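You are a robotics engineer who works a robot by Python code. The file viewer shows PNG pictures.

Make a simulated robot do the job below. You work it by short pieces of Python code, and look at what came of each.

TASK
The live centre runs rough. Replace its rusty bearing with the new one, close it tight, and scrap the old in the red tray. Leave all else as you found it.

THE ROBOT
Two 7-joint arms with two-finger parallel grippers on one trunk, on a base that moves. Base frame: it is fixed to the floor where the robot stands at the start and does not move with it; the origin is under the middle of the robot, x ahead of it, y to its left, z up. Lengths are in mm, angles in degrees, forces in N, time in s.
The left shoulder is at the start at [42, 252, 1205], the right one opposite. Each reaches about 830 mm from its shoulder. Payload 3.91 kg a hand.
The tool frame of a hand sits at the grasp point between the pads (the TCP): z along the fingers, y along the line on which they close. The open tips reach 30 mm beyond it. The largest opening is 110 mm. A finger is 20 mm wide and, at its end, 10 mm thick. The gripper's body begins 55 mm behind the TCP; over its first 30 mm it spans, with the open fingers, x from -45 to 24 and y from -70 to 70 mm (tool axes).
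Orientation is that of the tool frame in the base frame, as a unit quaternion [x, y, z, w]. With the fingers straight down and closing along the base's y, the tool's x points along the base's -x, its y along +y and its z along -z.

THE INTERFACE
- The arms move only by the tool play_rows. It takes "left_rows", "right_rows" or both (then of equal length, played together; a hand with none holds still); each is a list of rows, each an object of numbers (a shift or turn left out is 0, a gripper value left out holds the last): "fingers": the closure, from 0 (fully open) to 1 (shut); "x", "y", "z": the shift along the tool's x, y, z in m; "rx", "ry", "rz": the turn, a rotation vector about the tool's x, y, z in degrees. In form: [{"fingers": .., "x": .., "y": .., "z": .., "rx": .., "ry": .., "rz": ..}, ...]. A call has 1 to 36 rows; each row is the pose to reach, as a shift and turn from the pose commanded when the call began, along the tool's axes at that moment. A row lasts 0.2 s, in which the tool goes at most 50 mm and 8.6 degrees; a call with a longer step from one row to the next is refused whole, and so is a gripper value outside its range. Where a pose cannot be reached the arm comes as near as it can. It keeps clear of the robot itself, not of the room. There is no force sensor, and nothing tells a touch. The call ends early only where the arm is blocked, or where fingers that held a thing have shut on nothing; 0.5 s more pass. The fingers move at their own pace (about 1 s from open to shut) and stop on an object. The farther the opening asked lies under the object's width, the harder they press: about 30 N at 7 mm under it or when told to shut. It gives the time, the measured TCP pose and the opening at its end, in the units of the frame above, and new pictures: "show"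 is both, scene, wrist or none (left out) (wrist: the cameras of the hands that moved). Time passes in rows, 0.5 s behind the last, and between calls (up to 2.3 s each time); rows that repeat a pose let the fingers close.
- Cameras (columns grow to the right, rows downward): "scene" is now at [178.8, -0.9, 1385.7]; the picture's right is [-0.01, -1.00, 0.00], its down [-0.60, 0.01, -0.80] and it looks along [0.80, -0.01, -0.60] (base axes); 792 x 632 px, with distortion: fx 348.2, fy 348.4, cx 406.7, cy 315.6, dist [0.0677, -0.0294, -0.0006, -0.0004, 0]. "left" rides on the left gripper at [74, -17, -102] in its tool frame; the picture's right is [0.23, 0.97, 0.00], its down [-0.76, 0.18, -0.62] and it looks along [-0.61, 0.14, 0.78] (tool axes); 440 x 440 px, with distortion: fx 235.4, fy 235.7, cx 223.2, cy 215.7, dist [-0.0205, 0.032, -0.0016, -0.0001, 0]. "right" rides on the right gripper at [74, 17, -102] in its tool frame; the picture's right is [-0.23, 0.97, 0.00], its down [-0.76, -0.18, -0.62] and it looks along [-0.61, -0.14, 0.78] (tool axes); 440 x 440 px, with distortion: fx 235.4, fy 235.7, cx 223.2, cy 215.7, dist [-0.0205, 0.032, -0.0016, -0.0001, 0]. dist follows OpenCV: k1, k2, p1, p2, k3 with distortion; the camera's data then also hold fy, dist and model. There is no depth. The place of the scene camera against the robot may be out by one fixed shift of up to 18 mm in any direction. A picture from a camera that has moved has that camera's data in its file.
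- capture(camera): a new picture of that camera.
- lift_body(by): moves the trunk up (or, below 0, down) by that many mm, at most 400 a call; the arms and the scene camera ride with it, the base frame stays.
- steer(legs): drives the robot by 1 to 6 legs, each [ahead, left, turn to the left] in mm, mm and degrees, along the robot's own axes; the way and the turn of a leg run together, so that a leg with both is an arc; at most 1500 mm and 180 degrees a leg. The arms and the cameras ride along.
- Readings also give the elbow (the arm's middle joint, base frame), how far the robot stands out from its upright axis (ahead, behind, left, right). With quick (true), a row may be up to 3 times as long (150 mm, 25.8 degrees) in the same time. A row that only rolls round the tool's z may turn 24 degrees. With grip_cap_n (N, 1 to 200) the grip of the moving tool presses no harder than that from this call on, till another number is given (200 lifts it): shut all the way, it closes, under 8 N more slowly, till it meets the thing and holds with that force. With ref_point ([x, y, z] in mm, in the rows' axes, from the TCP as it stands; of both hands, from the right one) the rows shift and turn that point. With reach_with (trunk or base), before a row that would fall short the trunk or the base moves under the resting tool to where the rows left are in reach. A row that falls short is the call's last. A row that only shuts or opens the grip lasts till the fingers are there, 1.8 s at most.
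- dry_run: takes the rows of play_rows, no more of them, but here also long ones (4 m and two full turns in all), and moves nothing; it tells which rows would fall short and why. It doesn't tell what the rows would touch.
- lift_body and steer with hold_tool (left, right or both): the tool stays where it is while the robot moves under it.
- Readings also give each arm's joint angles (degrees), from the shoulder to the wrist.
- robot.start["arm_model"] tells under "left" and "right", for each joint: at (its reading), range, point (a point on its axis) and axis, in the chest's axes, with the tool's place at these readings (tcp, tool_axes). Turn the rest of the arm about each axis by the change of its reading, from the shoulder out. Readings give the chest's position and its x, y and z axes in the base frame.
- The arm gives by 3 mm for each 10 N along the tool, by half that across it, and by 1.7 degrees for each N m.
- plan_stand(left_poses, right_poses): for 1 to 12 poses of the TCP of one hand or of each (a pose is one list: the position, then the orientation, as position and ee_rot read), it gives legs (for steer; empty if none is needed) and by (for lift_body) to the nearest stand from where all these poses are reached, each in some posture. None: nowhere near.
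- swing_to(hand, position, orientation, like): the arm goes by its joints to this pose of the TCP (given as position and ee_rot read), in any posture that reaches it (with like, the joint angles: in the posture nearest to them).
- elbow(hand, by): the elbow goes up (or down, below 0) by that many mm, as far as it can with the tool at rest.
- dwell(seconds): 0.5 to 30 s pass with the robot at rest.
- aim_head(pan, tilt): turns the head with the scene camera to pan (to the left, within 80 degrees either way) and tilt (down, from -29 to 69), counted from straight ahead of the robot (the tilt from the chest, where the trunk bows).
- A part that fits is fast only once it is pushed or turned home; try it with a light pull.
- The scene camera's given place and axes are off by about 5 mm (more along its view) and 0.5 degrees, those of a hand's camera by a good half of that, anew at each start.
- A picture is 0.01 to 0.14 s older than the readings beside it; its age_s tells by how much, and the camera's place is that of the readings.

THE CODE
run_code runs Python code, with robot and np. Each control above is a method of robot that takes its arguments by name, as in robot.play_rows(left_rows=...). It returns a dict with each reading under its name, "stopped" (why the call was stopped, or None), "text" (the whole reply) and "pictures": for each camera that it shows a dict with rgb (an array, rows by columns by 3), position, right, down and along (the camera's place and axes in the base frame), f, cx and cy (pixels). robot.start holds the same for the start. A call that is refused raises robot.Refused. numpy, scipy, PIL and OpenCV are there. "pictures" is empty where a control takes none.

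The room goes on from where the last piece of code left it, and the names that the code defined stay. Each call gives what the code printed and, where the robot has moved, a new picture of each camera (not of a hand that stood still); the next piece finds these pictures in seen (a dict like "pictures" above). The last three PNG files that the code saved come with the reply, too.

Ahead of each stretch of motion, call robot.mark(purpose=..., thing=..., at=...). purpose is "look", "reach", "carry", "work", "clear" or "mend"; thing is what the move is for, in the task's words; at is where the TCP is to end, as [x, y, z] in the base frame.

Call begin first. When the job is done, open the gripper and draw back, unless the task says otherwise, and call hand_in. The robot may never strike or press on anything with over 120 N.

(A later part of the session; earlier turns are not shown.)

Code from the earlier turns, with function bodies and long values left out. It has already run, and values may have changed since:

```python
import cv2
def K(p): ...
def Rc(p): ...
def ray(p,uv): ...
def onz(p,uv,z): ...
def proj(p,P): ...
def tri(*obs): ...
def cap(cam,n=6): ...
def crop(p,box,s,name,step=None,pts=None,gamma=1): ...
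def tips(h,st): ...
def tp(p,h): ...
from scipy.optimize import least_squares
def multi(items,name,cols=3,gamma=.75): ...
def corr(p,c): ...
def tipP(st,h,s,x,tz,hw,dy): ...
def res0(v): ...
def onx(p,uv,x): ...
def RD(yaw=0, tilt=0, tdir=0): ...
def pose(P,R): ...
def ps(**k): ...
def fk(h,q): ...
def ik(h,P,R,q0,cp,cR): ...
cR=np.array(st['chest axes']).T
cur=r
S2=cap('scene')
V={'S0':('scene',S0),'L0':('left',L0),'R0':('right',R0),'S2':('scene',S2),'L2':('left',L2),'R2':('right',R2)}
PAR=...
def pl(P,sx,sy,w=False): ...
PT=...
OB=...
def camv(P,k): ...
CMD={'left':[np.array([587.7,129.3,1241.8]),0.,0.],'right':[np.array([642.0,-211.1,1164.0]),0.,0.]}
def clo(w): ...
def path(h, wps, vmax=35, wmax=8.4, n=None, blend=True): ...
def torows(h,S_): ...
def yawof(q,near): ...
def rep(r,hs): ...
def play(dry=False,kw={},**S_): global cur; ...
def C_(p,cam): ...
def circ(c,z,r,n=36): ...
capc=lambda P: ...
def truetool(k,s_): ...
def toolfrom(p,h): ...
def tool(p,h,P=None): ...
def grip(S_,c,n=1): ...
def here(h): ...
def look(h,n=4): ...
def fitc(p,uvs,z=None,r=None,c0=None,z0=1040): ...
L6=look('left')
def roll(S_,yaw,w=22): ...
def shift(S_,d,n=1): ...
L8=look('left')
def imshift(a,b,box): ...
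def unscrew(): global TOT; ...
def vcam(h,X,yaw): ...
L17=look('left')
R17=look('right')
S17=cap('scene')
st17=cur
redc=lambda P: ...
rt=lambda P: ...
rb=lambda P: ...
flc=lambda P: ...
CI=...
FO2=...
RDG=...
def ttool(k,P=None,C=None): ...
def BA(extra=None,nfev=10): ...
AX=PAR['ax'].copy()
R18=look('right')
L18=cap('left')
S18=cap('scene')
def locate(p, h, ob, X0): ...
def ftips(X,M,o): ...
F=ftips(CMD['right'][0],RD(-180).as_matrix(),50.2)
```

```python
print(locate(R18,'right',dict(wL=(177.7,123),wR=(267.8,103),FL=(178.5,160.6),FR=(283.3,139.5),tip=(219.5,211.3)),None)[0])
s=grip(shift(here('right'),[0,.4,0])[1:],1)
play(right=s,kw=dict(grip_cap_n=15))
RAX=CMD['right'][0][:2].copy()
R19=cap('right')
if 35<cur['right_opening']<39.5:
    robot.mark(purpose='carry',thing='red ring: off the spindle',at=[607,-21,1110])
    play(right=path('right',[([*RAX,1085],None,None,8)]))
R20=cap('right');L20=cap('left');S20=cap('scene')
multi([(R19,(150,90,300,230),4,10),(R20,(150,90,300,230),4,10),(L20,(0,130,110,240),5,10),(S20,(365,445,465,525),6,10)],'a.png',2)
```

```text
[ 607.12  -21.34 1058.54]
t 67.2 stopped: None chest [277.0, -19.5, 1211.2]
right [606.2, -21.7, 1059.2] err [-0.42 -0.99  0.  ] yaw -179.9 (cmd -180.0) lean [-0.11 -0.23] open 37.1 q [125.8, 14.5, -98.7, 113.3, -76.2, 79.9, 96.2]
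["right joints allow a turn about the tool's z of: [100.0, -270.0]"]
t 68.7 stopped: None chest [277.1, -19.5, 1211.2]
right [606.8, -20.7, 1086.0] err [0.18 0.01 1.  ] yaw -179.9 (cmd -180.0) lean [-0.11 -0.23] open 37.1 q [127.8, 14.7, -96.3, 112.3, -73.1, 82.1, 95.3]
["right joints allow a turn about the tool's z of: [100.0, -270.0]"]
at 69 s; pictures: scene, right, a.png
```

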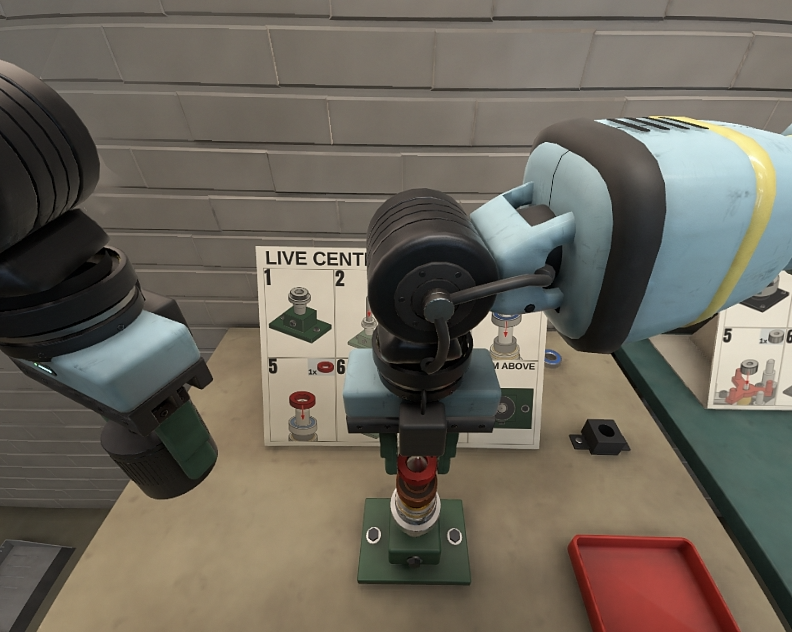

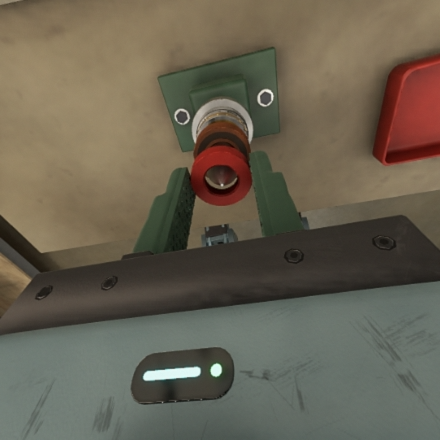

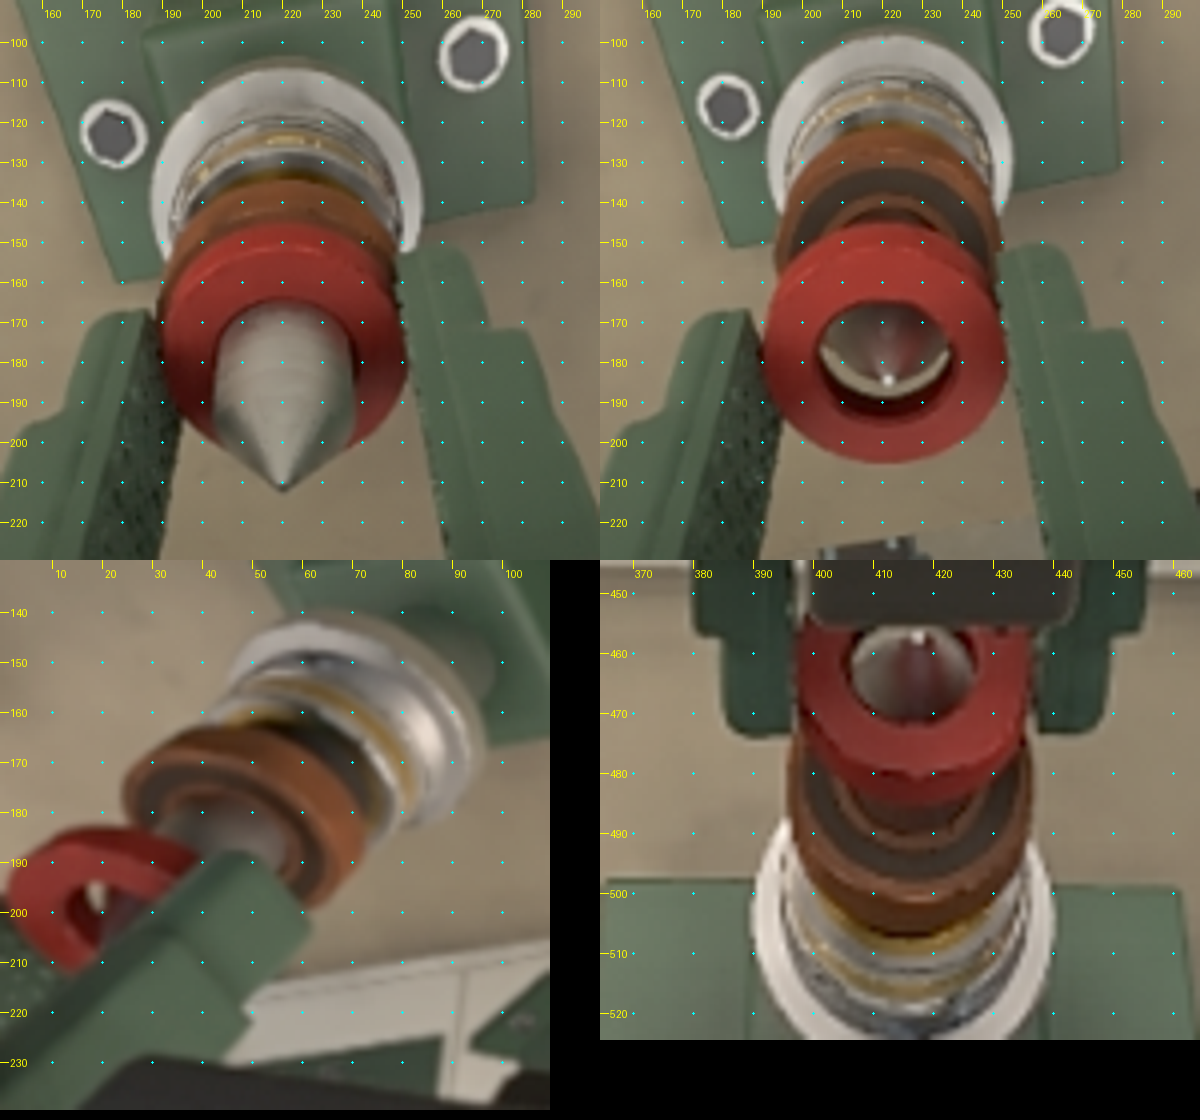

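```python
print('plate foot',onx(camv(PAR,'S0'),(419,409.3),AX[0]-44.3),onx(camv(PAR,'S2'),(414,584),AX[0]-44.3))
RP=np.array([625.,-153])
robot.mark(purpose='carry',thing='red ring: lay aside',at=[625,-153,912])
s=path('right',[([*RAX,1108],None,None,16),([609,-40,1117],None,None,24),([618,-110,1105],None,None,32),([624,-147,1065],None,None,35),([*RP,1020],None,None,35),([*RP,935],None,None,32),([*RP,918],None,None,12),([*RP,911.7],None,None,5)])
play(right=s)
R21=look('right');S21=cap('scene')
multi([(R20,(150,110,300,230),4,10),(R21,(150,110,300,230),4,10),(S21,(470,470,570,550),6,10)],'a.png',3)
```

```text
plate foot [562.32 -21.05 880.03] [562.32 -21.07 877.34]
t 71.7 stopped: None chest [276.7, -19.6, 1211.8]
right [624.8, -153.3, 911.4] err [-0.2 -0.3 -0.3] yaw -179.9 (cmd -180.0) lean [0. 0.] open 37.1 q [110.8, 35.3, -112.2, 121.6, -99.7, 71.3, 87.4]
["right joints allow a turn about the tool's z of: [90.0, -260.0]"]
right tool [ 625.68 -153.85  911.37] d [ 0.68 -0.85 -0.33] lean [-0.08 -0.02] dyaw 0.14
at 72 s; pictures: scene, right, a.png
```

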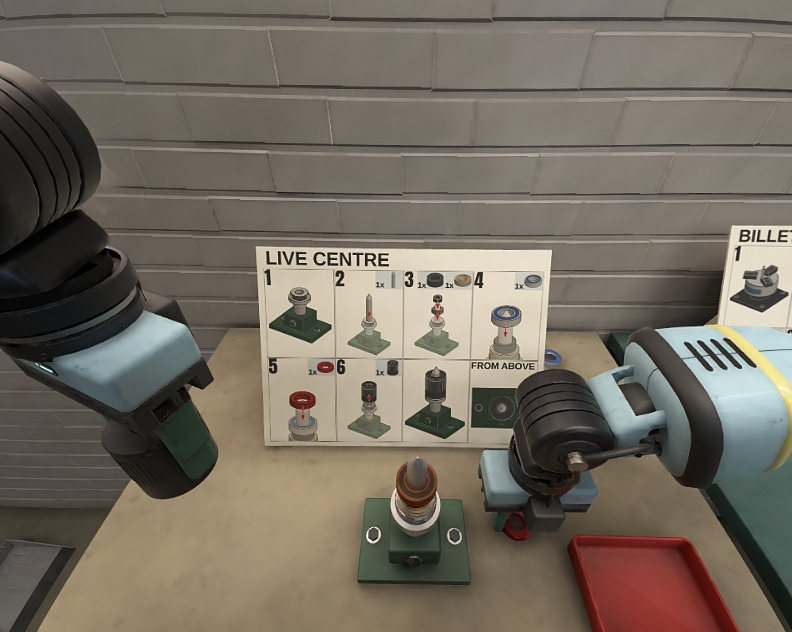

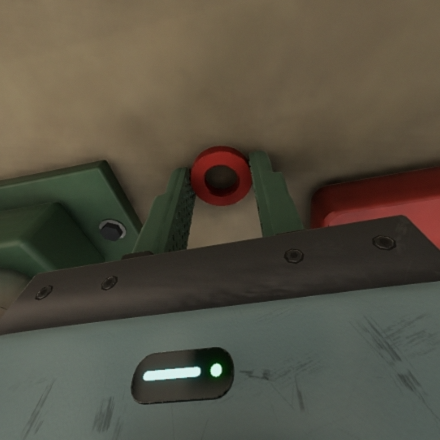

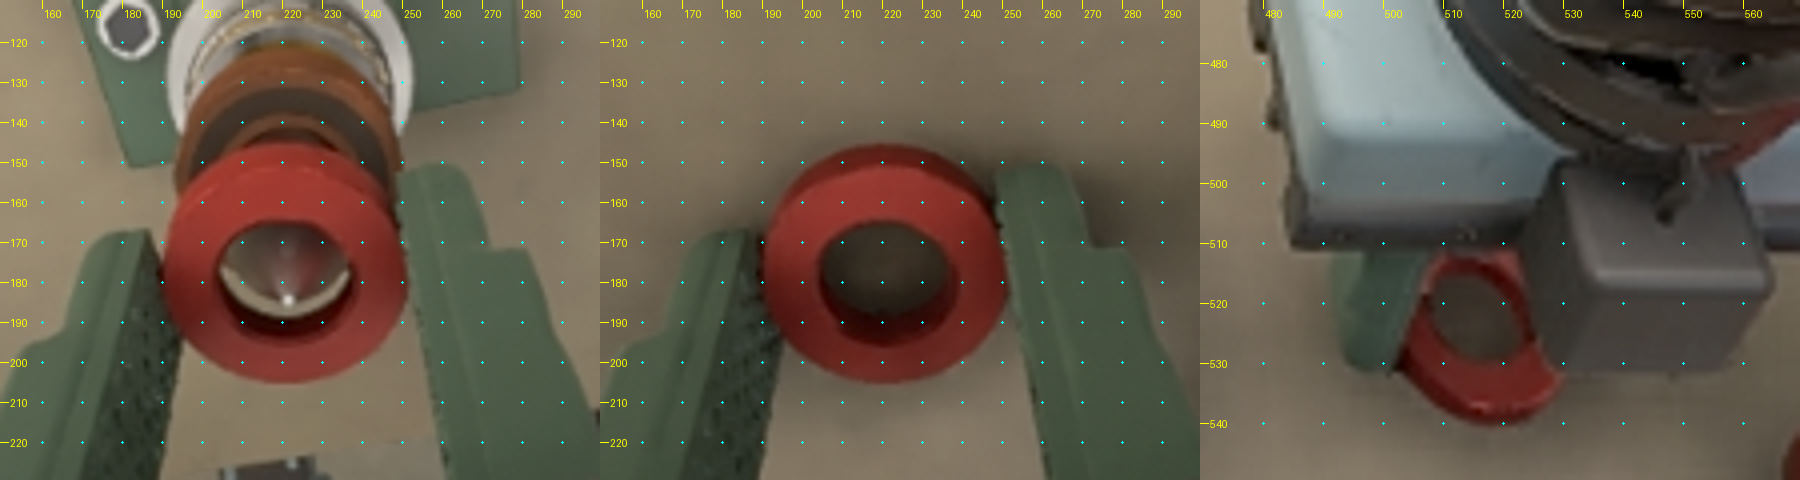

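```python
robot.mark(purpose='clear',thing='red ring',at=[625,-153,912])
play(right=grip(here('right'),clo(54))[1:])
R22=cap('right');print('ring shift',imshift(R21,R22,(200,140,242,210)))
robot.mark(purpose='reach',thing='rusty bearing',at=[607,-21,1047])
s=path('right',[([*RP,1020],None,None,35),([623,-145,1075],None,None,35),([617,-105,1112],None,clo(56),35),([609,-42,1116],None,None,32),([*RAX,1102],None,None,24),([*RAX,1060],None,None,20),([*RAX,1047],None,None,10)])
play(right=s)
R23=look('right');S23=cap('scene');L23=cap('left')
multi([(R22,(150,110,300,230),4,10),(R23,(150,100,300,240),4,10),(S23,(365,445,545,555),4,10),(L23,(0,130,110,240),5,10)],'a.png',2)
```

```text
t 72.3 stopped: None chest [276.7, -19.6, 1211.8]
right [625.0, -153.2, 911.4] err [ 0.  -0.2 -0.3] yaw -179.9 (cmd -180.0) lean [0. 0.] open 54.1 q [110.8, 35.3, -112.2, 121.5, -99.7, 71.3, 87.4]
["right joints allow a turn about the tool's z of: [90.0, -260.0]"]
ring shift [-0.04  0.04]
t 75.4 stopped: None chest [277.3, -19.8, 1211.7]
right [607.0, -20.7, 1046.9] err [ 0.38  0.01 -0.1 ] yaw -179.9 (cmd -180.0) lean [0. 0.] open 54.1 q [125.1, 14.2, -100.5, 113.5, -77.5, 78.1, 96.5]
["right joints allow a turn about the tool's z of: [100.0, -270.0]"]
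right tool [ 609.4   -22.14 1047.44] d [ 2.78 -1.42  0.44] lean [-0.23 -0.08] dyaw 0.19
at 75 s; pictures: scene, right, a.png
```

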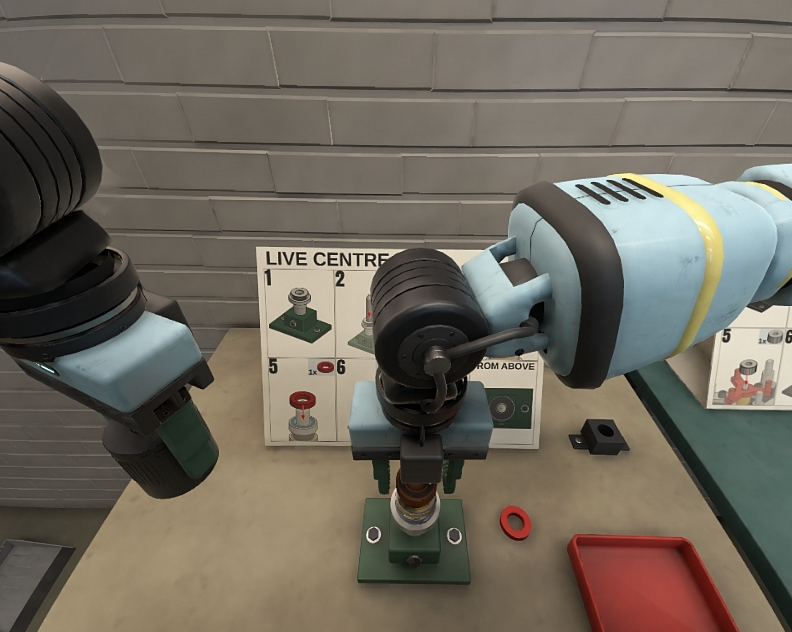

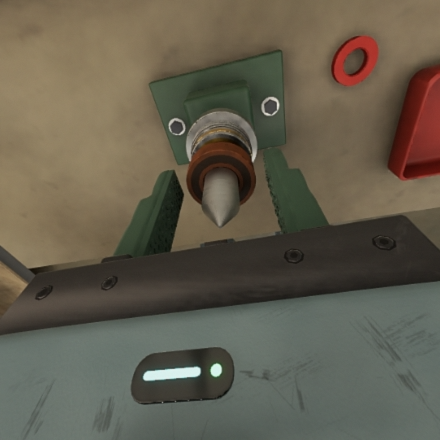

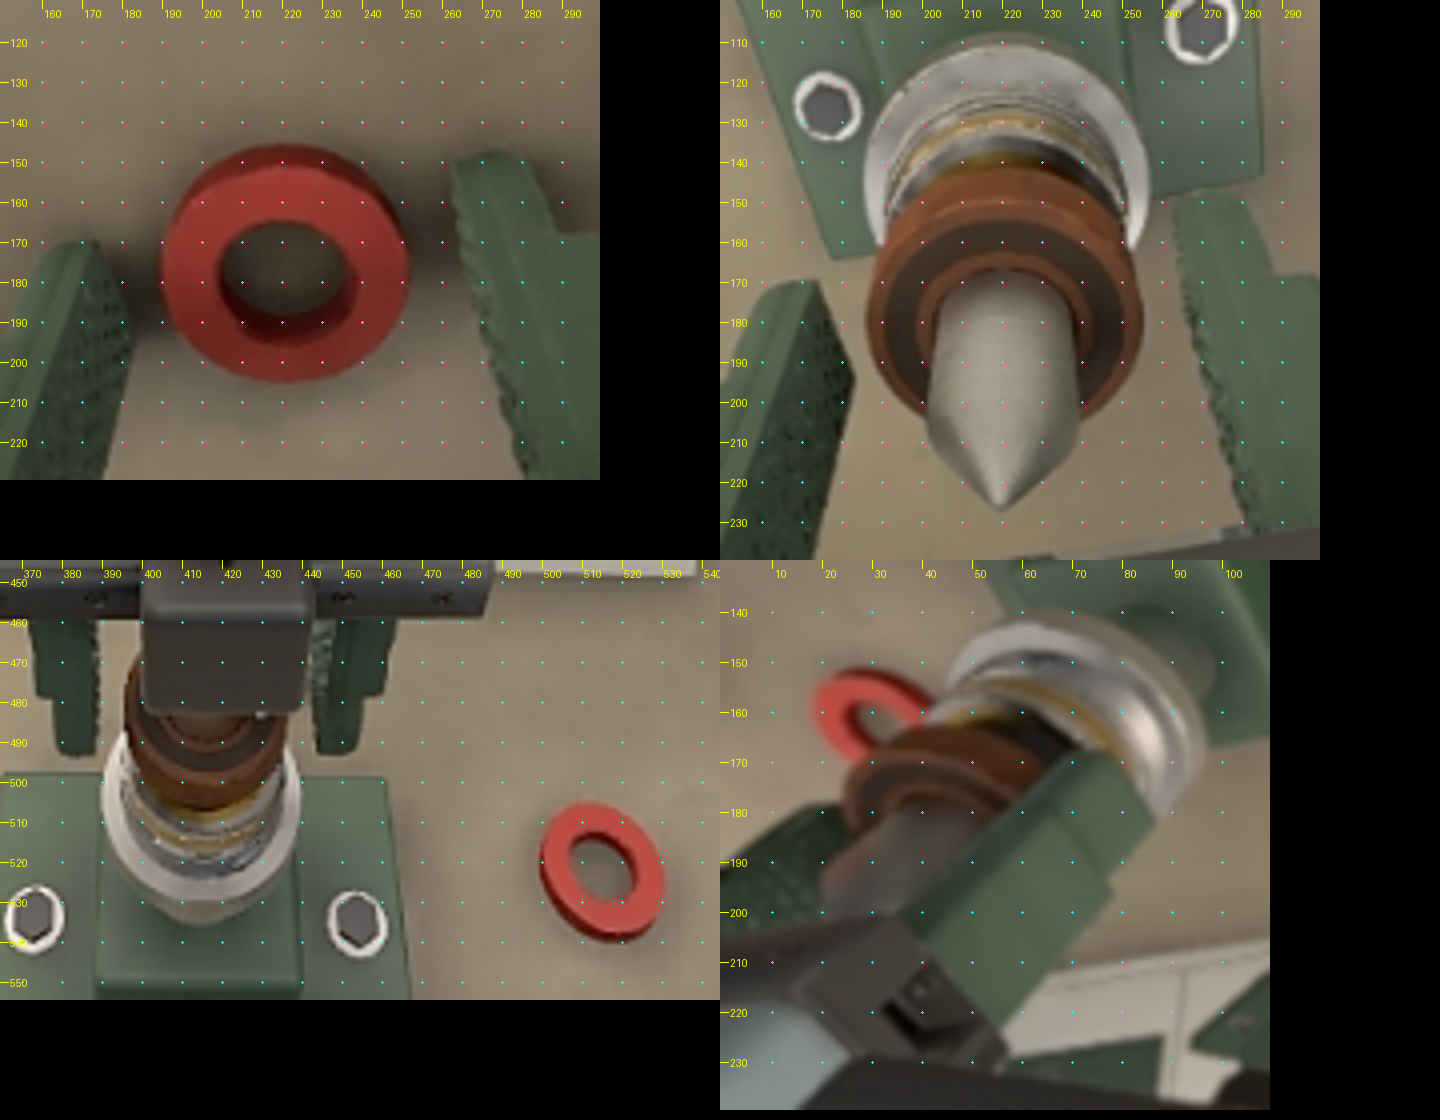

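```python
robot.mark(purpose='carry',thing='rusty bearing: off the spindle',at=[607,-21,1108])
s0=grip(here('right'),1)[1:]
s=path('right',[([*RAX,1085],None,None,8)]);s[:,4]=1
play(right=np.vstack([s0,s]),kw=dict(grip_cap_n=22))
R24=cap('right');S24=cap('scene');L24=cap('left')
multi([(R24,(150,90,300,230),4,10),(S24,(365,445,465,545),5,10),(L24,(0,130,110,240),5,10)],'a.png',3)
Sx=camv(PAR,'S0');print([onz(Sx,uv,908)[:2] for uv in[(524,380.5),(602,381.5),(635,435),(542,434)]])
print(tri((Sx,(525.5,381.5)),(camv(PAR,'S17'),(575,536.5))),tri((Sx,(601,382.5)),(camv(PAR,'S17'),(687,540))))
```

```text
t 77.8 stopped: None chest [277.4, -19.6, 1211.7]
right [606.7, -20.4, 1085.3] err [0.08 0.31 0.3 ] yaw -179.9 (cmd -180.0) lean [-0.11 -0.11] open 41.2 q [128.1, 14.7, -96.8, 112.3, -72.9, 81.5, 95.1]
["right joints allow a turn about the tool's z of: [100.0, -270.0]"]
[array([ 602.78, -210.22]), array([ 600.75, -347.03]), array([ 493.35, -346.35]), array([ 494.26, -206.18])]
(array([ 600.01, -212.38,  908.59]), [0.4, 0.4]) (array([ 597.31, -343.03,  909.08]), [0.3, 0.3])
at 78 s; pictures: scene, right, a.png
```

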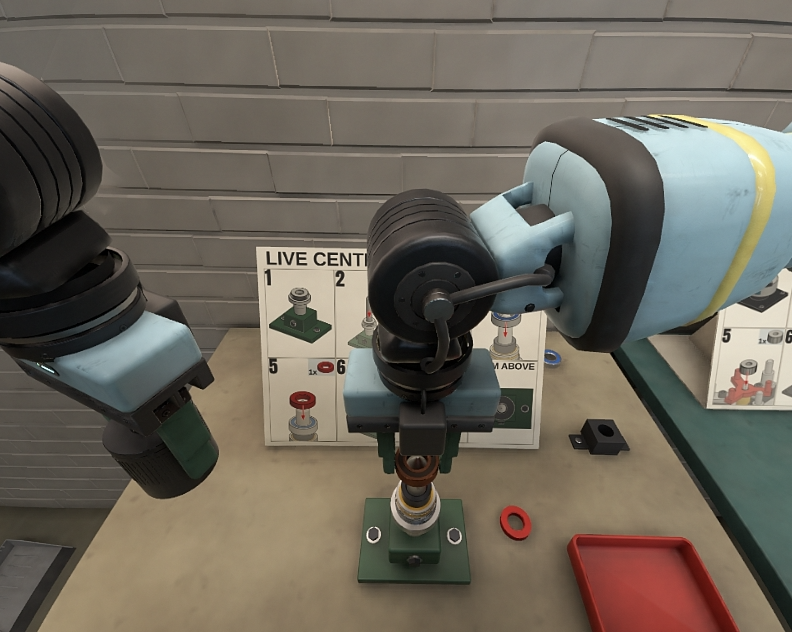

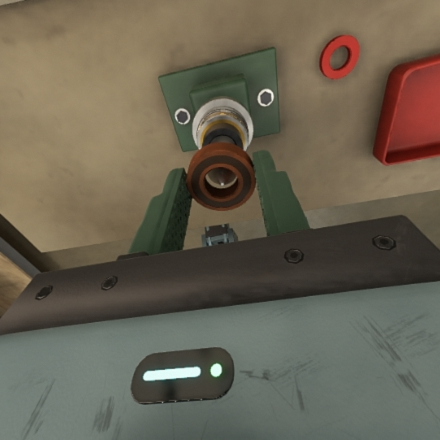

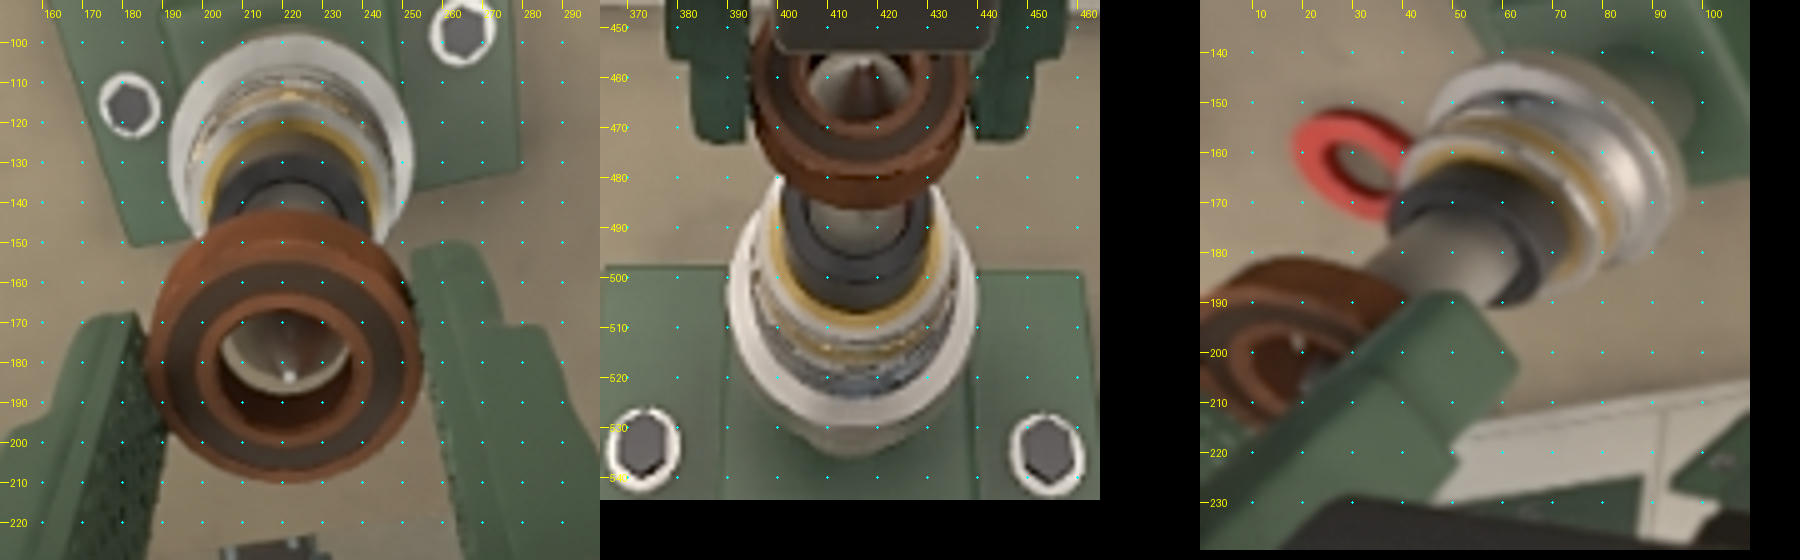

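```python
TP=np.array([556.,-277])
s=path('right',[([*RAX,1108],None,None,16),([604,-42,1117],None,None,24),([585,-150,1095],-185,None,36),([563,-245,1030],-192,None,38),([557,-273,975],-195,None,34),([*TP,935],-195,None,25),([*TP,921],None,None,12),([*TP,915],None,None,6)])
t=robot.dry_run(right_rows=torows('right',s))['text'];print(t)
if t.startswith('every'):
    robot.mark(purpose='carry',thing='rusty bearing: into the red tray',at=[556,-277,915])
    play(right=s)
    R25=look('right');S25=cap('scene')
    print(imshift(R24,R25,(200,148,242,205)))
```

```text
every row is in reach
t 81.3 stopped: None chest [275.9, -19.3, 1212.0]
right [556.9, -276.7, 916.1] err [0.9 0.3 1.1] yaw -194.9 (cmd -195.0) lean [ 0.1  -0.13] open 41.2 q [112.4, 63.4, -117.5, 139.5, -108.1, 73.3, 93.4]
["right joints allow a turn about the tool's z of: [80.0, -270.0]"]
right tool [ 557.38 -278.1   914.78] d [ 1.38 -1.1  -0.22] lean [ 0.23 -0.04] dyaw 0.00
[ 15.01 -25.22]
at 81 s; pictures: scene, right
```

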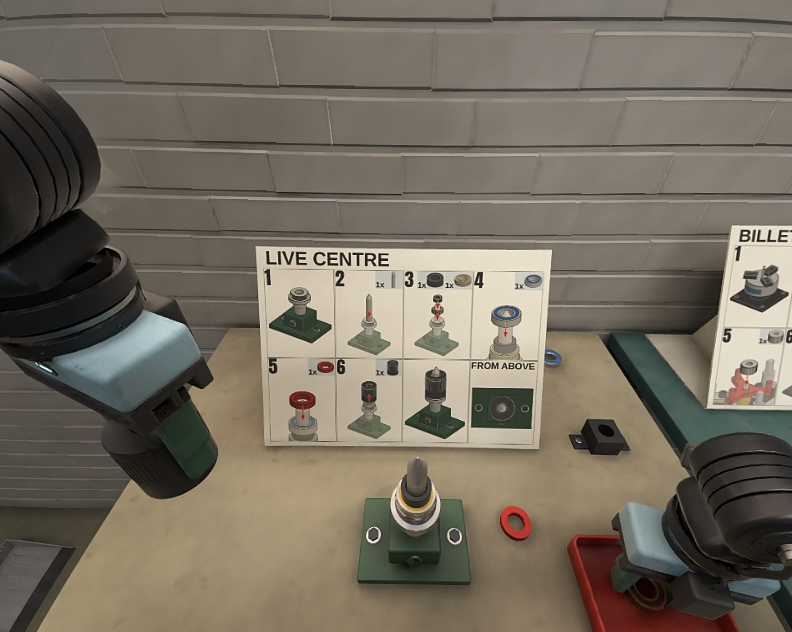

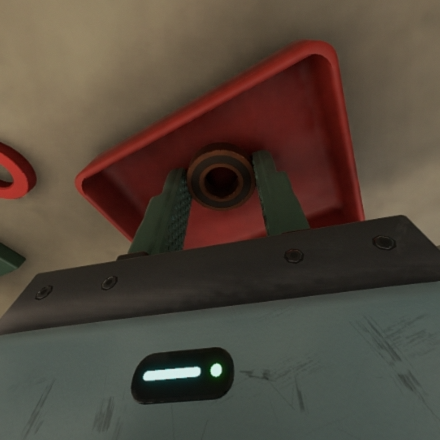

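```python
def armpts(h,q,cp=None,cR_=None):
    cp=np.array(cur['chest position']) if cp is None else cp;cR_=np.array(cur['chest axes']).T
    p,r,pts=fk(h,q);return pts@cR_.T+cp,cR_@p+cp
def axinfo(p,h,q,uvs):
    pts,tcp=armpts(h,q);w=pts[5];a=pts[4]-w;a/=np.linalg.norm(a);j6=np.cross(a,tcp-w);j6/=np.linalg.norm(j6);up=np.cross(j6,a)
    print('wrist',w,'a',a,'j6',j6)
    for uv in uvs:
        o,d=ray(C_(p,'scene'),uv);n=np.cross(d,a);n/=np.linalg.norm(n);dist=(o-w)@n;n=n*np.sign(dist)
        t=np.linalg.lstsq(np.c_[a,-d],o-w,rcond=None)[0][0]
        print(uv,'r %.0f at %.0f back; dir j6 %.2f'%(abs(dist),t,n@j6))
axinfo(S17,'right',st17['right_joint angles'],[(600,70),(610,328),(700,72),(700,303),(420,146)])
axinfo(S21,'right',[110.8,35.3,-112.2,121.6,-99.7,71.3,87.4],[(645,326),(697,487),(715,325),(770,474),(545,370),(605,372),(632,457)])
print(cur['right_elbow'])
q=np.array(cur['right_joint angles']);cp=np.array(cur['chest position'])
for t in np.linspace(0,1,8):
    X=np.array([556,-277,960])*(1-t)+t*np.array([920,-296,950]);q,e,el=ik('right',X,RD(-195-75*t),q,cp,cR);print(X,q.round(),round(e,1),el.round())
```

```text
wrist [ 603.06  -18.3  1299.25] a [ 0.09 -0.99  0.11] j6 [ 1.    0.09 -0.  ]
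(600, 70) r 57 at 83 back; dir j6 0.13
(610, 328) r 66 at 85 back; dir j6 -0.71
(700, 72) r 51 at 131 back; dir j6 0.16
(700, 303) r 60 at 133 back; dir j6 -0.68
(420, 146) r 38 at 3 back; dir j6 0.23
wrist [ 624.45 -152.82 1101.28] a [-0.04 -0.95  0.32] j6 [ 1.   -0.04 -0.  ]
(645, 326) r 69 at 89 back; dir j6 0.71
(697, 487) r 63 at 81 back; dir j6 -0.91
(715, 325) r 59 at 140 back; dir j6 0.73
(770, 474) r 59 at 131 back; dir j6 -0.91
(545, 370) r 46 at -1 back; dir j6 0.76
(605, 372) r 35 at 49 back; dir j6 0.77
(632, 457) r 37 at 46 back; dir j6 -0.88
[467.7, -557.5, 1199.9]
[ 556. -277.  960.] [ 118.   65. -114.  142. -100.   78.   92.] 0.0 [ 460. -562. 1221.]
[ 608.   -279.71  958.57] [ 118.   61. -112.  131.  -96.   76.   96.] 0.0 [ 479. -550. 1223.]
[ 660.   -282.43  957.14] [ 117.   57. -111.  121.  -93.   76.  100.] 0.0 [ 500. -535. 1224.]
[ 712.   -285.14  955.71] [ 116.   52. -110.  109.  -90.   75.  103.] 0.0 [ 522. -516. 1224.]
[ 764.   -287.86  954.29] [ 114.   46. -108.   96.  -87.   75.  107.] 0.0 [ 545. -492. 1221.]
[ 816.   -290.57  952.86] [ 113.   40. -107.   81.  -85.   76.  109.] 0.0 [ 569. -461. 1215.]
[ 868.   -293.29  951.43] [ 110.   31. -106.   63.  -82.   77.  110.] 0.0 [ 594. -420. 1205.]
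[ 920. -296.  950.] [ 107.   18. -104.   34.  -79.   80.  105.] 0.0 [ 619. -348. 1187.]
at 81 s; pictures: none, as the robot has not moved
```

```python
s0=grip(here('right'),clo(58))[1:]
s=path('right',[([*TP,952],-201,None,25),([590,-283,980],-213,None,35),([770,-310,990],-268,None,35),([860,-310,985],-270,None,35),([912,-301,962],-270,None,22)])
s[:,4]=np.linspace(clo(58),clo(64),len(s));s=np.vstack([s0,s])
t=robot.dry_run(right_rows=torows('right',np.vstack([s,[922,-296,911,-270,.4]])))['text'];print(t)
if t.startswith('every'):
    robot.mark(purpose='reach',thing='new bearing',at=[920,-296,912])
    play(right=s);print(cur['right_elbow'])
    R26=look('right');S26=cap('scene');st26=cur
    crop(R26,(160,90,290,200),8,'a.png',5,proj(C_(R26,'right'),circ(PAR['nb'],892,21)),gamma=.7)
```

```text
every row is in reach
t 85.3 stopped: None chest [276.2, -19.1, 1211.6]
right [912.8, -299.6, 962.6] err [0.8 1.4 0.6] yaw -269.8 (cmd -270.0) lean [-0.49  0.16] open 64.3 q [108.5, 21.8, -103.7, 40.7, -79.3, 81.1, 107.9]
["right joints allow a turn about the tool's z of: [60.0, -280.0]"]
[616.3, -365.9, 1193.5]
right tool [ 913.52 -300.55  962.89] d [1.52 0.45 0.89] lean [-0.36  0.09] dyaw 0.15
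at 85 s; pictures: scene, right, a.png
```

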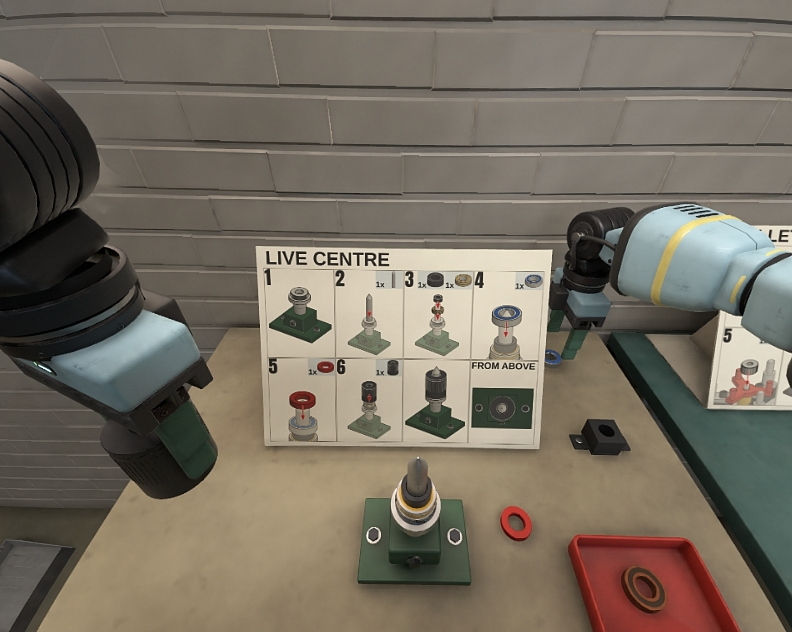

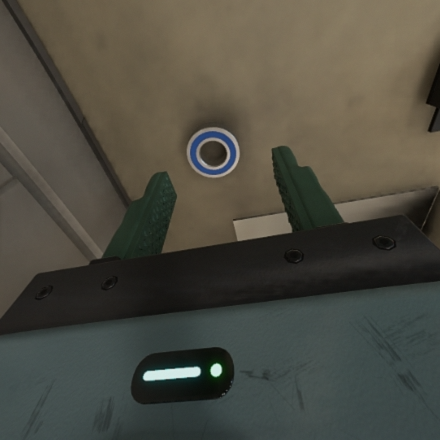

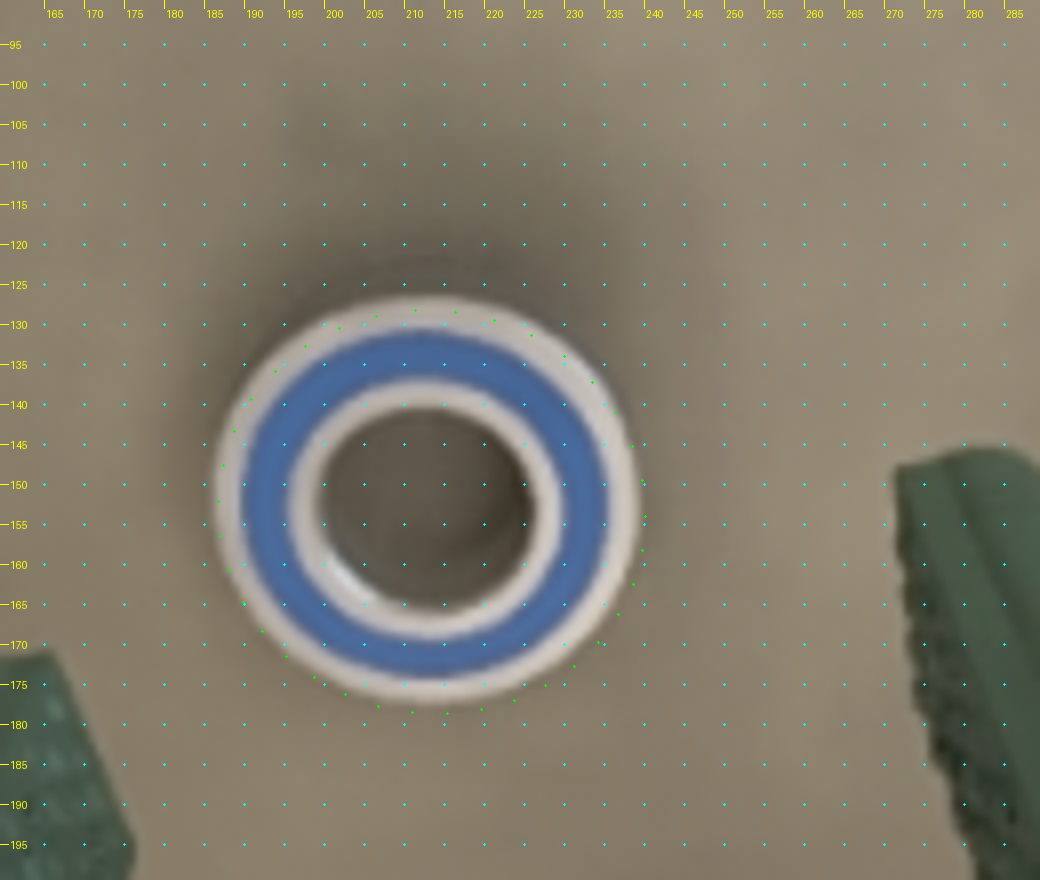

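```python
pts=[(186.1,151.5),(239.5,153),(212,126.4),(213.5,177.4)]
c,e=fitc(C_(R26,'right'),pts,z=892.2);print(c,e,fitc(C_(R26,'right'),pts,r=21,z0=892))
d=c[:2]-tool(R26,'right')[0][:2];NB=CMD['right'][0][:2]+d;print(d,NB)
play(right=path('right',[([*NB,930],None,clo(60),17),([*NB,912],None,clo(56),9)]))
R27=look('right');print(cur['right_elbow'])
multi([(R23,(160,120,280,230),6,10),(R27,(160,120,280,230),6,10)],'a.png')
```

```text
[ 920.59 -297.27   20.95] 0.07 (array([ 920.65, -297.09,  891.77]), np.float64(0.07))
[7.07 3.28] [ 919.07 -297.72]
t 86.9 stopped: None chest [276.1, -19.2, 1211.6]
right [920.4, -297.4, 912.7] err [1.33 0.32 0.7 ] yaw -269.8 (cmd -270.0) lean [0.16 0.16] open 57.3 q [102.9, 17.2, -103.5, 31.6, -79.7, 77.0, 103.7]
["right joints allow a turn about the tool's z of: [70.0, -270.0]"]
right tool [ 922.41 -299.26  911.86] d [ 3.34 -1.54 -0.14] lean [0.26 0.09] dyaw 0.17
[621.6, -340.8, 1164.8]
at 87 s; pictures: scene, right, a.png
```

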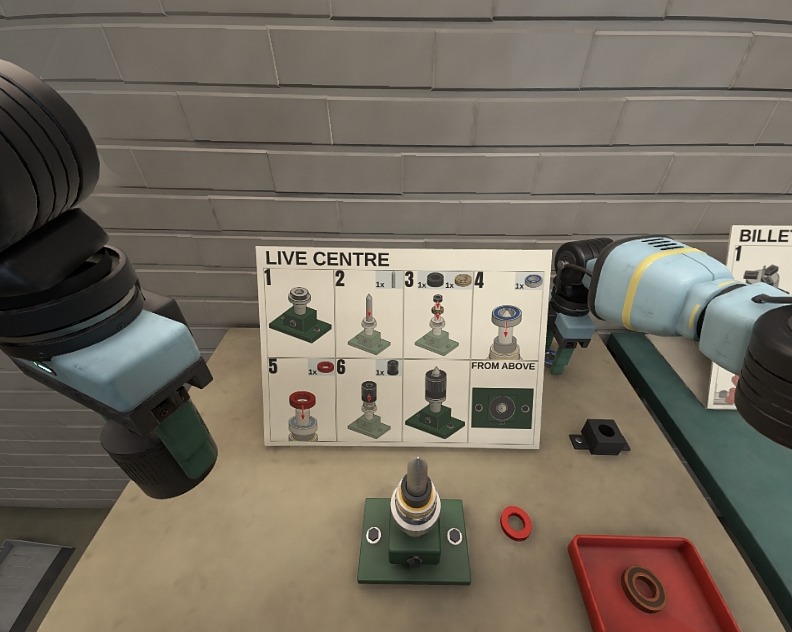

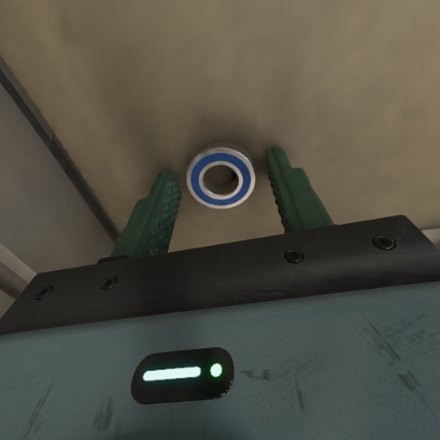

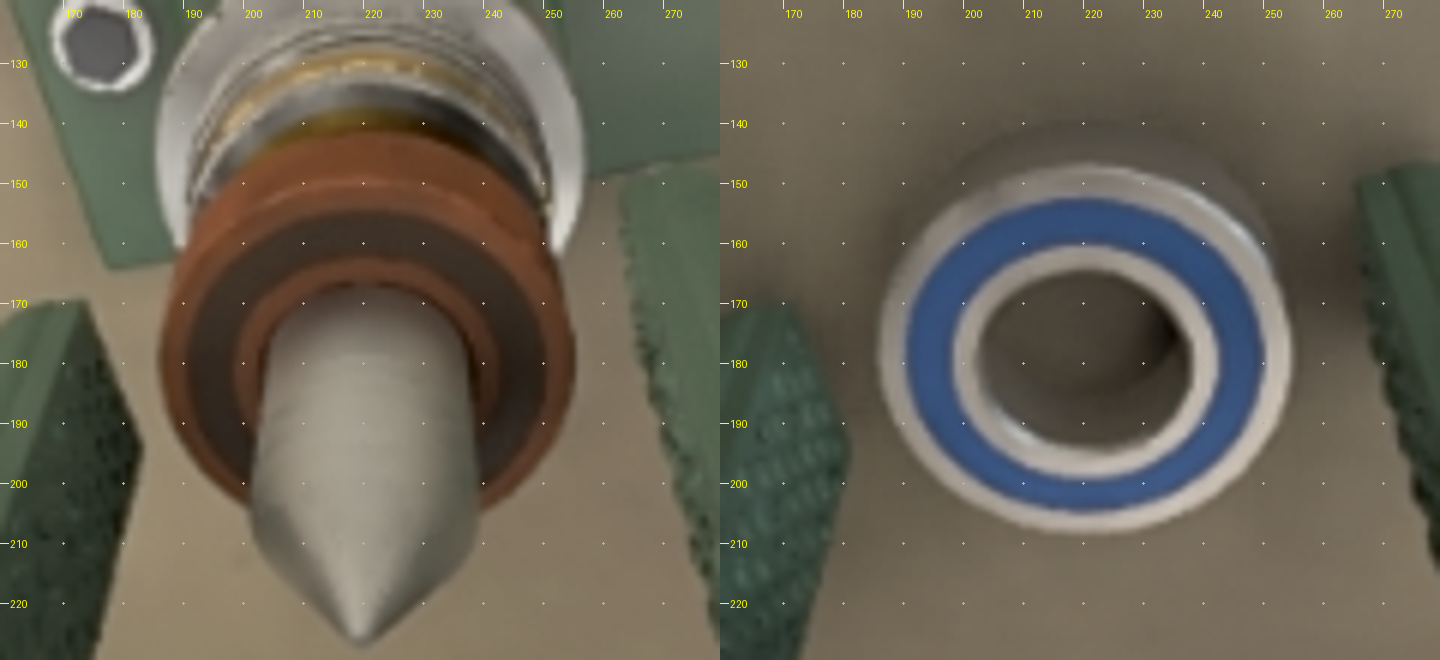

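```python
play(right=grip(shift(here('right'),[0,-.8,-.5])[1:],1))
R28=cap('right')
if 39.5<cur['right_opening']<43:
    s=path('right',[([917,-301,945],None,None,20),([885,-308,980],None,None,30),([770,-312,1030],-268,None,38),([690,-275,1080],-240,None,38),([635,-170,1112],-208,None,38),([610,-50,1120],-182,None,36),([*RAX,1114],-180,None,24),([*RAX,1106],None,None,10)])
    t=robot.dry_run(right_rows=torows('right',s))['text'];print(t)
    if t.startswith('every'):
        robot.mark(purpose='carry',thing='new bearing: onto the spindle',at=[607,-21,1047])
        play(right=s)
        R29=look('right');S29=cap('scene');L29=cap('left')
        multi([(R24,(150,35,290,220),5,10),(R29,(150,35,290,220),5,10),(S29,(365,425,465,535),6,10),(L29,(0,130,110,240),6,10)],'a.png',2)
```

```text
t 88.3 stopped: None chest [276.1, -19.3, 1211.6]
right [920.0, -299.1, 912.3] err [ 0.93 -0.58  0.8 ] yaw -270.0 (cmd -270.0) lean [0.24 0.24] open 41.3 q [102.9, 17.2, -103.5, 31.3, -79.7, 77.1, 103.5]
["right joints allow a turn about the tool's z of: [70.0, -270.0]"]
every row is in reach
t 93.0 stopped: None chest [276.7, -19.1, 1209.0]
right [607.1, -20.7, 1106.2] err [0.48 0.01 0.2 ] yaw -180.0 (cmd -180.0) lean [0. 0.] open 41.3 q [127.7, 15.2, -92.0, 111.7, -72.2, 86.2, 95.8]
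["right joints allow a turn about the tool's z of: [100.0, -270.0]"]
right tool [ 607.95  -20.4  1105.74] d [ 1.33  0.31 -0.26] lean [-0.03  0.1 ] dyaw -0.13
at 93 s; pictures: scene, right, a.png
```

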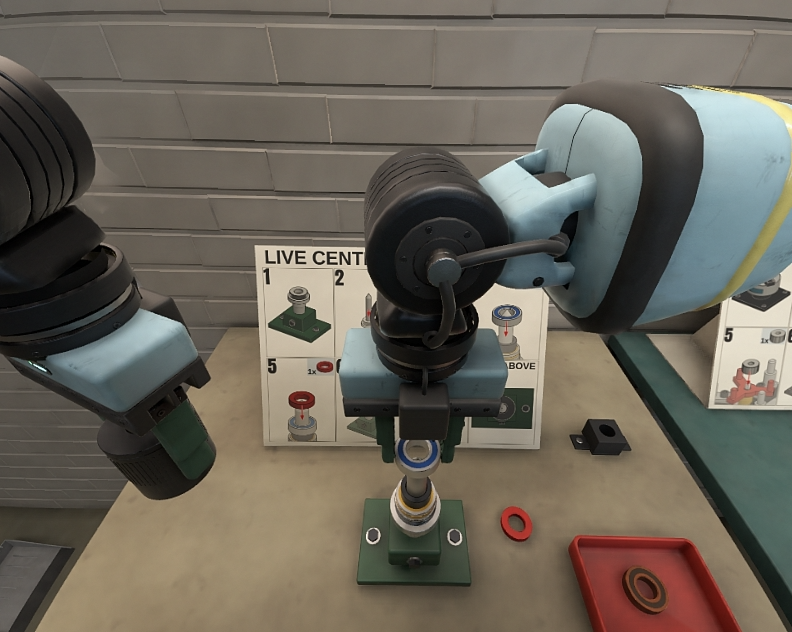

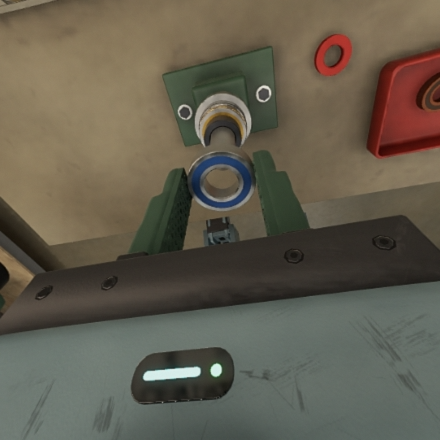

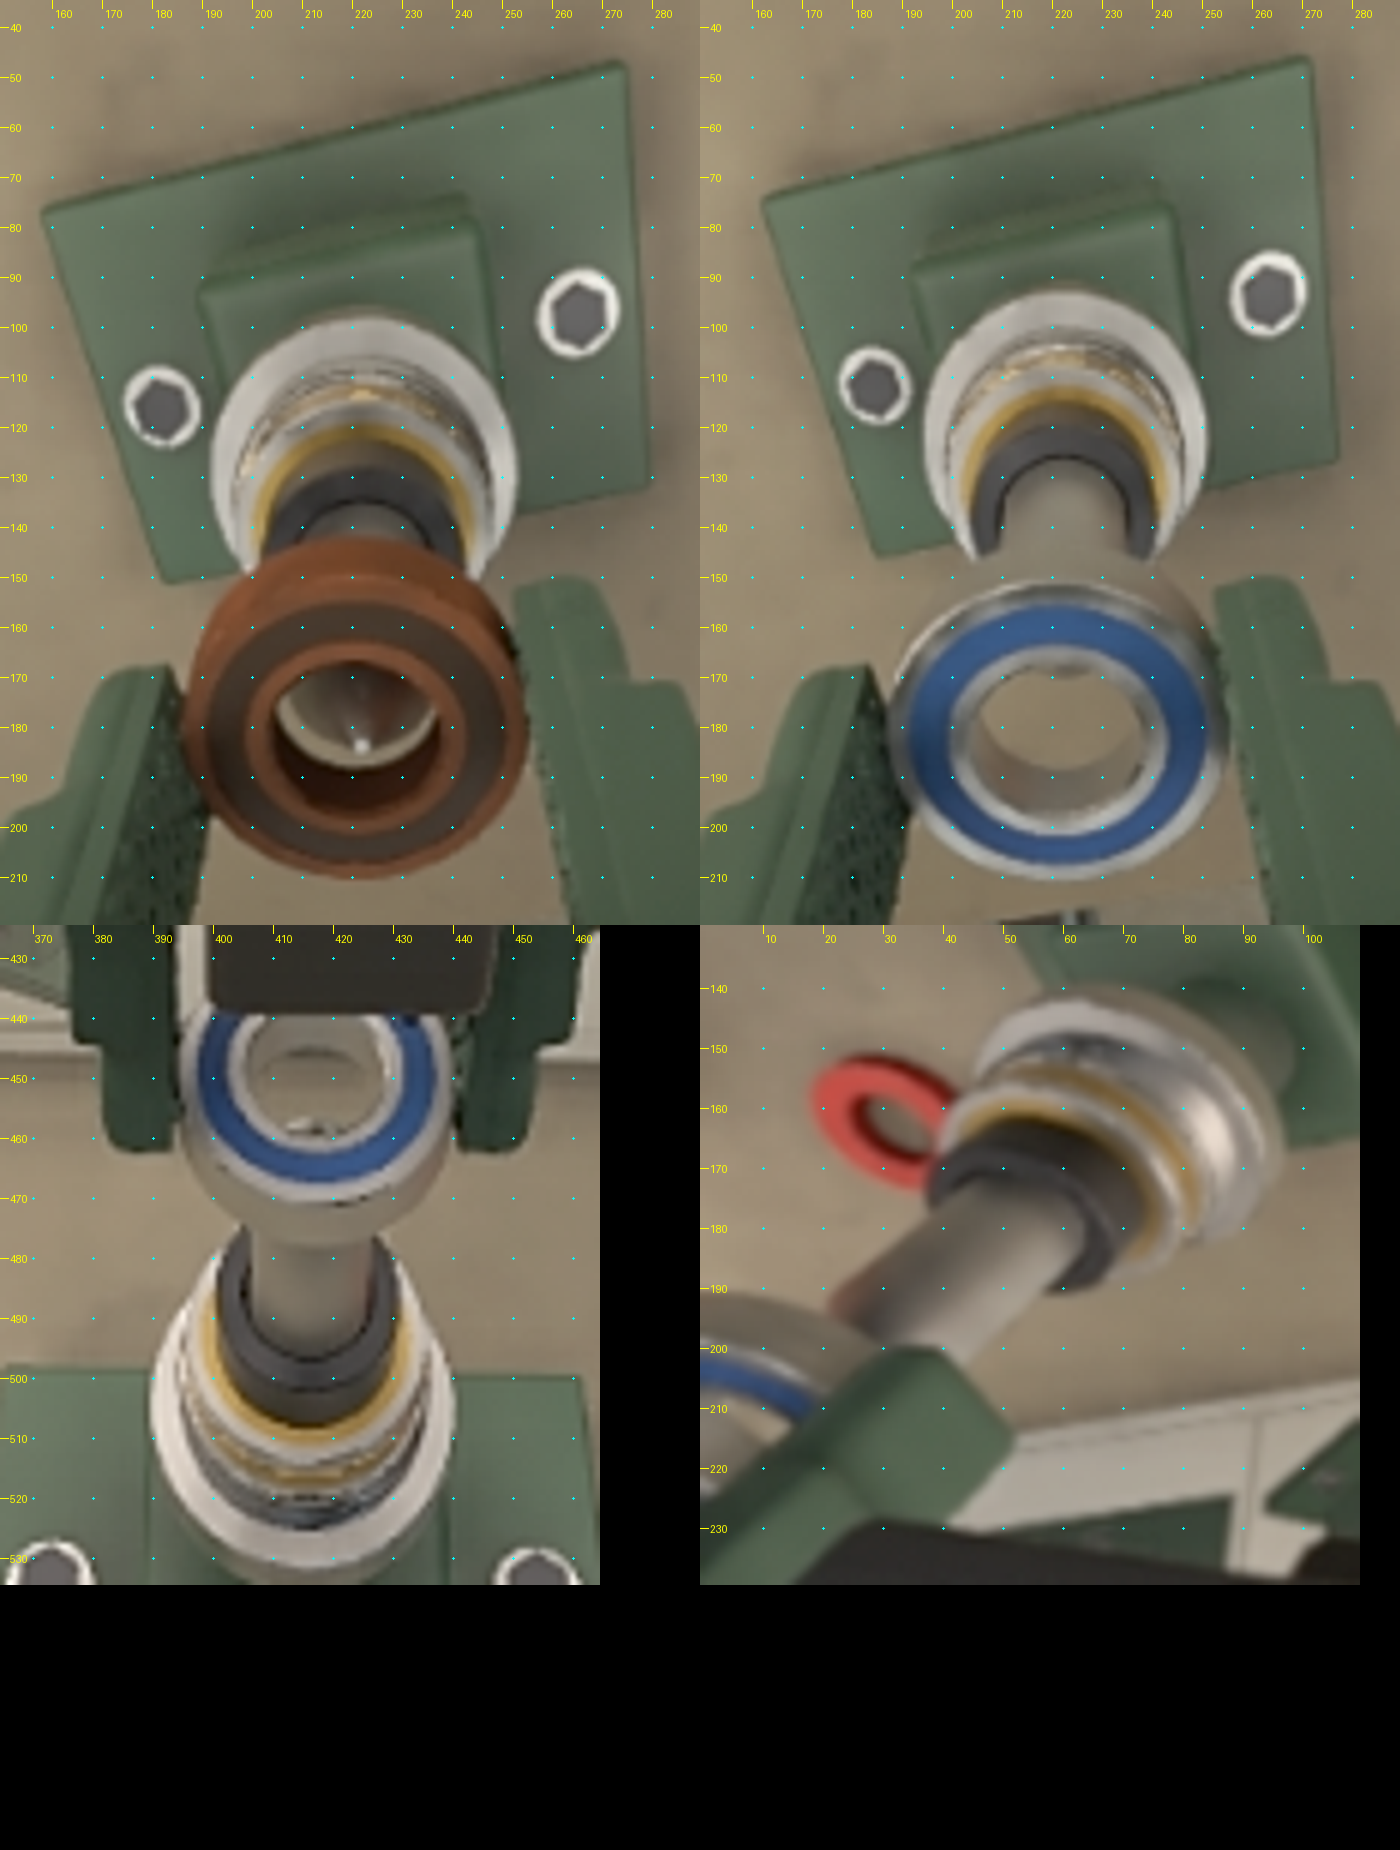

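```python
X,M,_=locate(R29,'right',dict(BL=(161.7,74.7),BR=(271.7,46.3),FR=(277.4,126.8),FL=(184.5,146.4),wL=(184.6,111.6),wR=(263.3,93.3)),None);print(X)
X0,M,_=locate(R24,'right',dict(BL=(157.6,77.2),BR=(275,47),FR=(279.5,132.2),FL=(182.2,151.5),wL=(182.1,115.8),wR=(265.3,96.9)),None);print(X0)
if np.linalg.norm(X[:2]-AX)<1.2:
    play(right=path('right',[([*RAX,1088],None,None,9),([*RAX,1072],None,None,5),([*RAX,1045],None,None,7)]))
    R30=look('right');S30=cap('scene');L30=cap('left')
    multi([(R23,(150,100,300,240),4,10),(R30,(150,100,300,240),4,10),(L23,(0,130,110,240),5,10),(L30,(0,130,110,240),5,10)],'a.png',2)
```

```text
[ 607.42  -20.8  1105.05]
[ 607.41  -20.73 1084.92]
t 95.5 stopped: None chest [275.4, -18.4, 1212.6]
right [607.8, -19.6, 1047.3] err [1.18 1.11 2.3 ] yaw -180.1 (cmd -180.0) lean [0.11 0.11] open 41.3 q [122.4, 14.7, -97.8, 113.6, -79.5, 80.8, 97.4]
["right joints allow a turn about the tool's z of: [100.0, -270.0]"]
right tool [ 608.37  -21.81 1047.91] d [ 1.75 -1.1   2.91] lean [0.16 0.13] dyaw -0.07
at 96 s; pictures: scene, right, a.png
```

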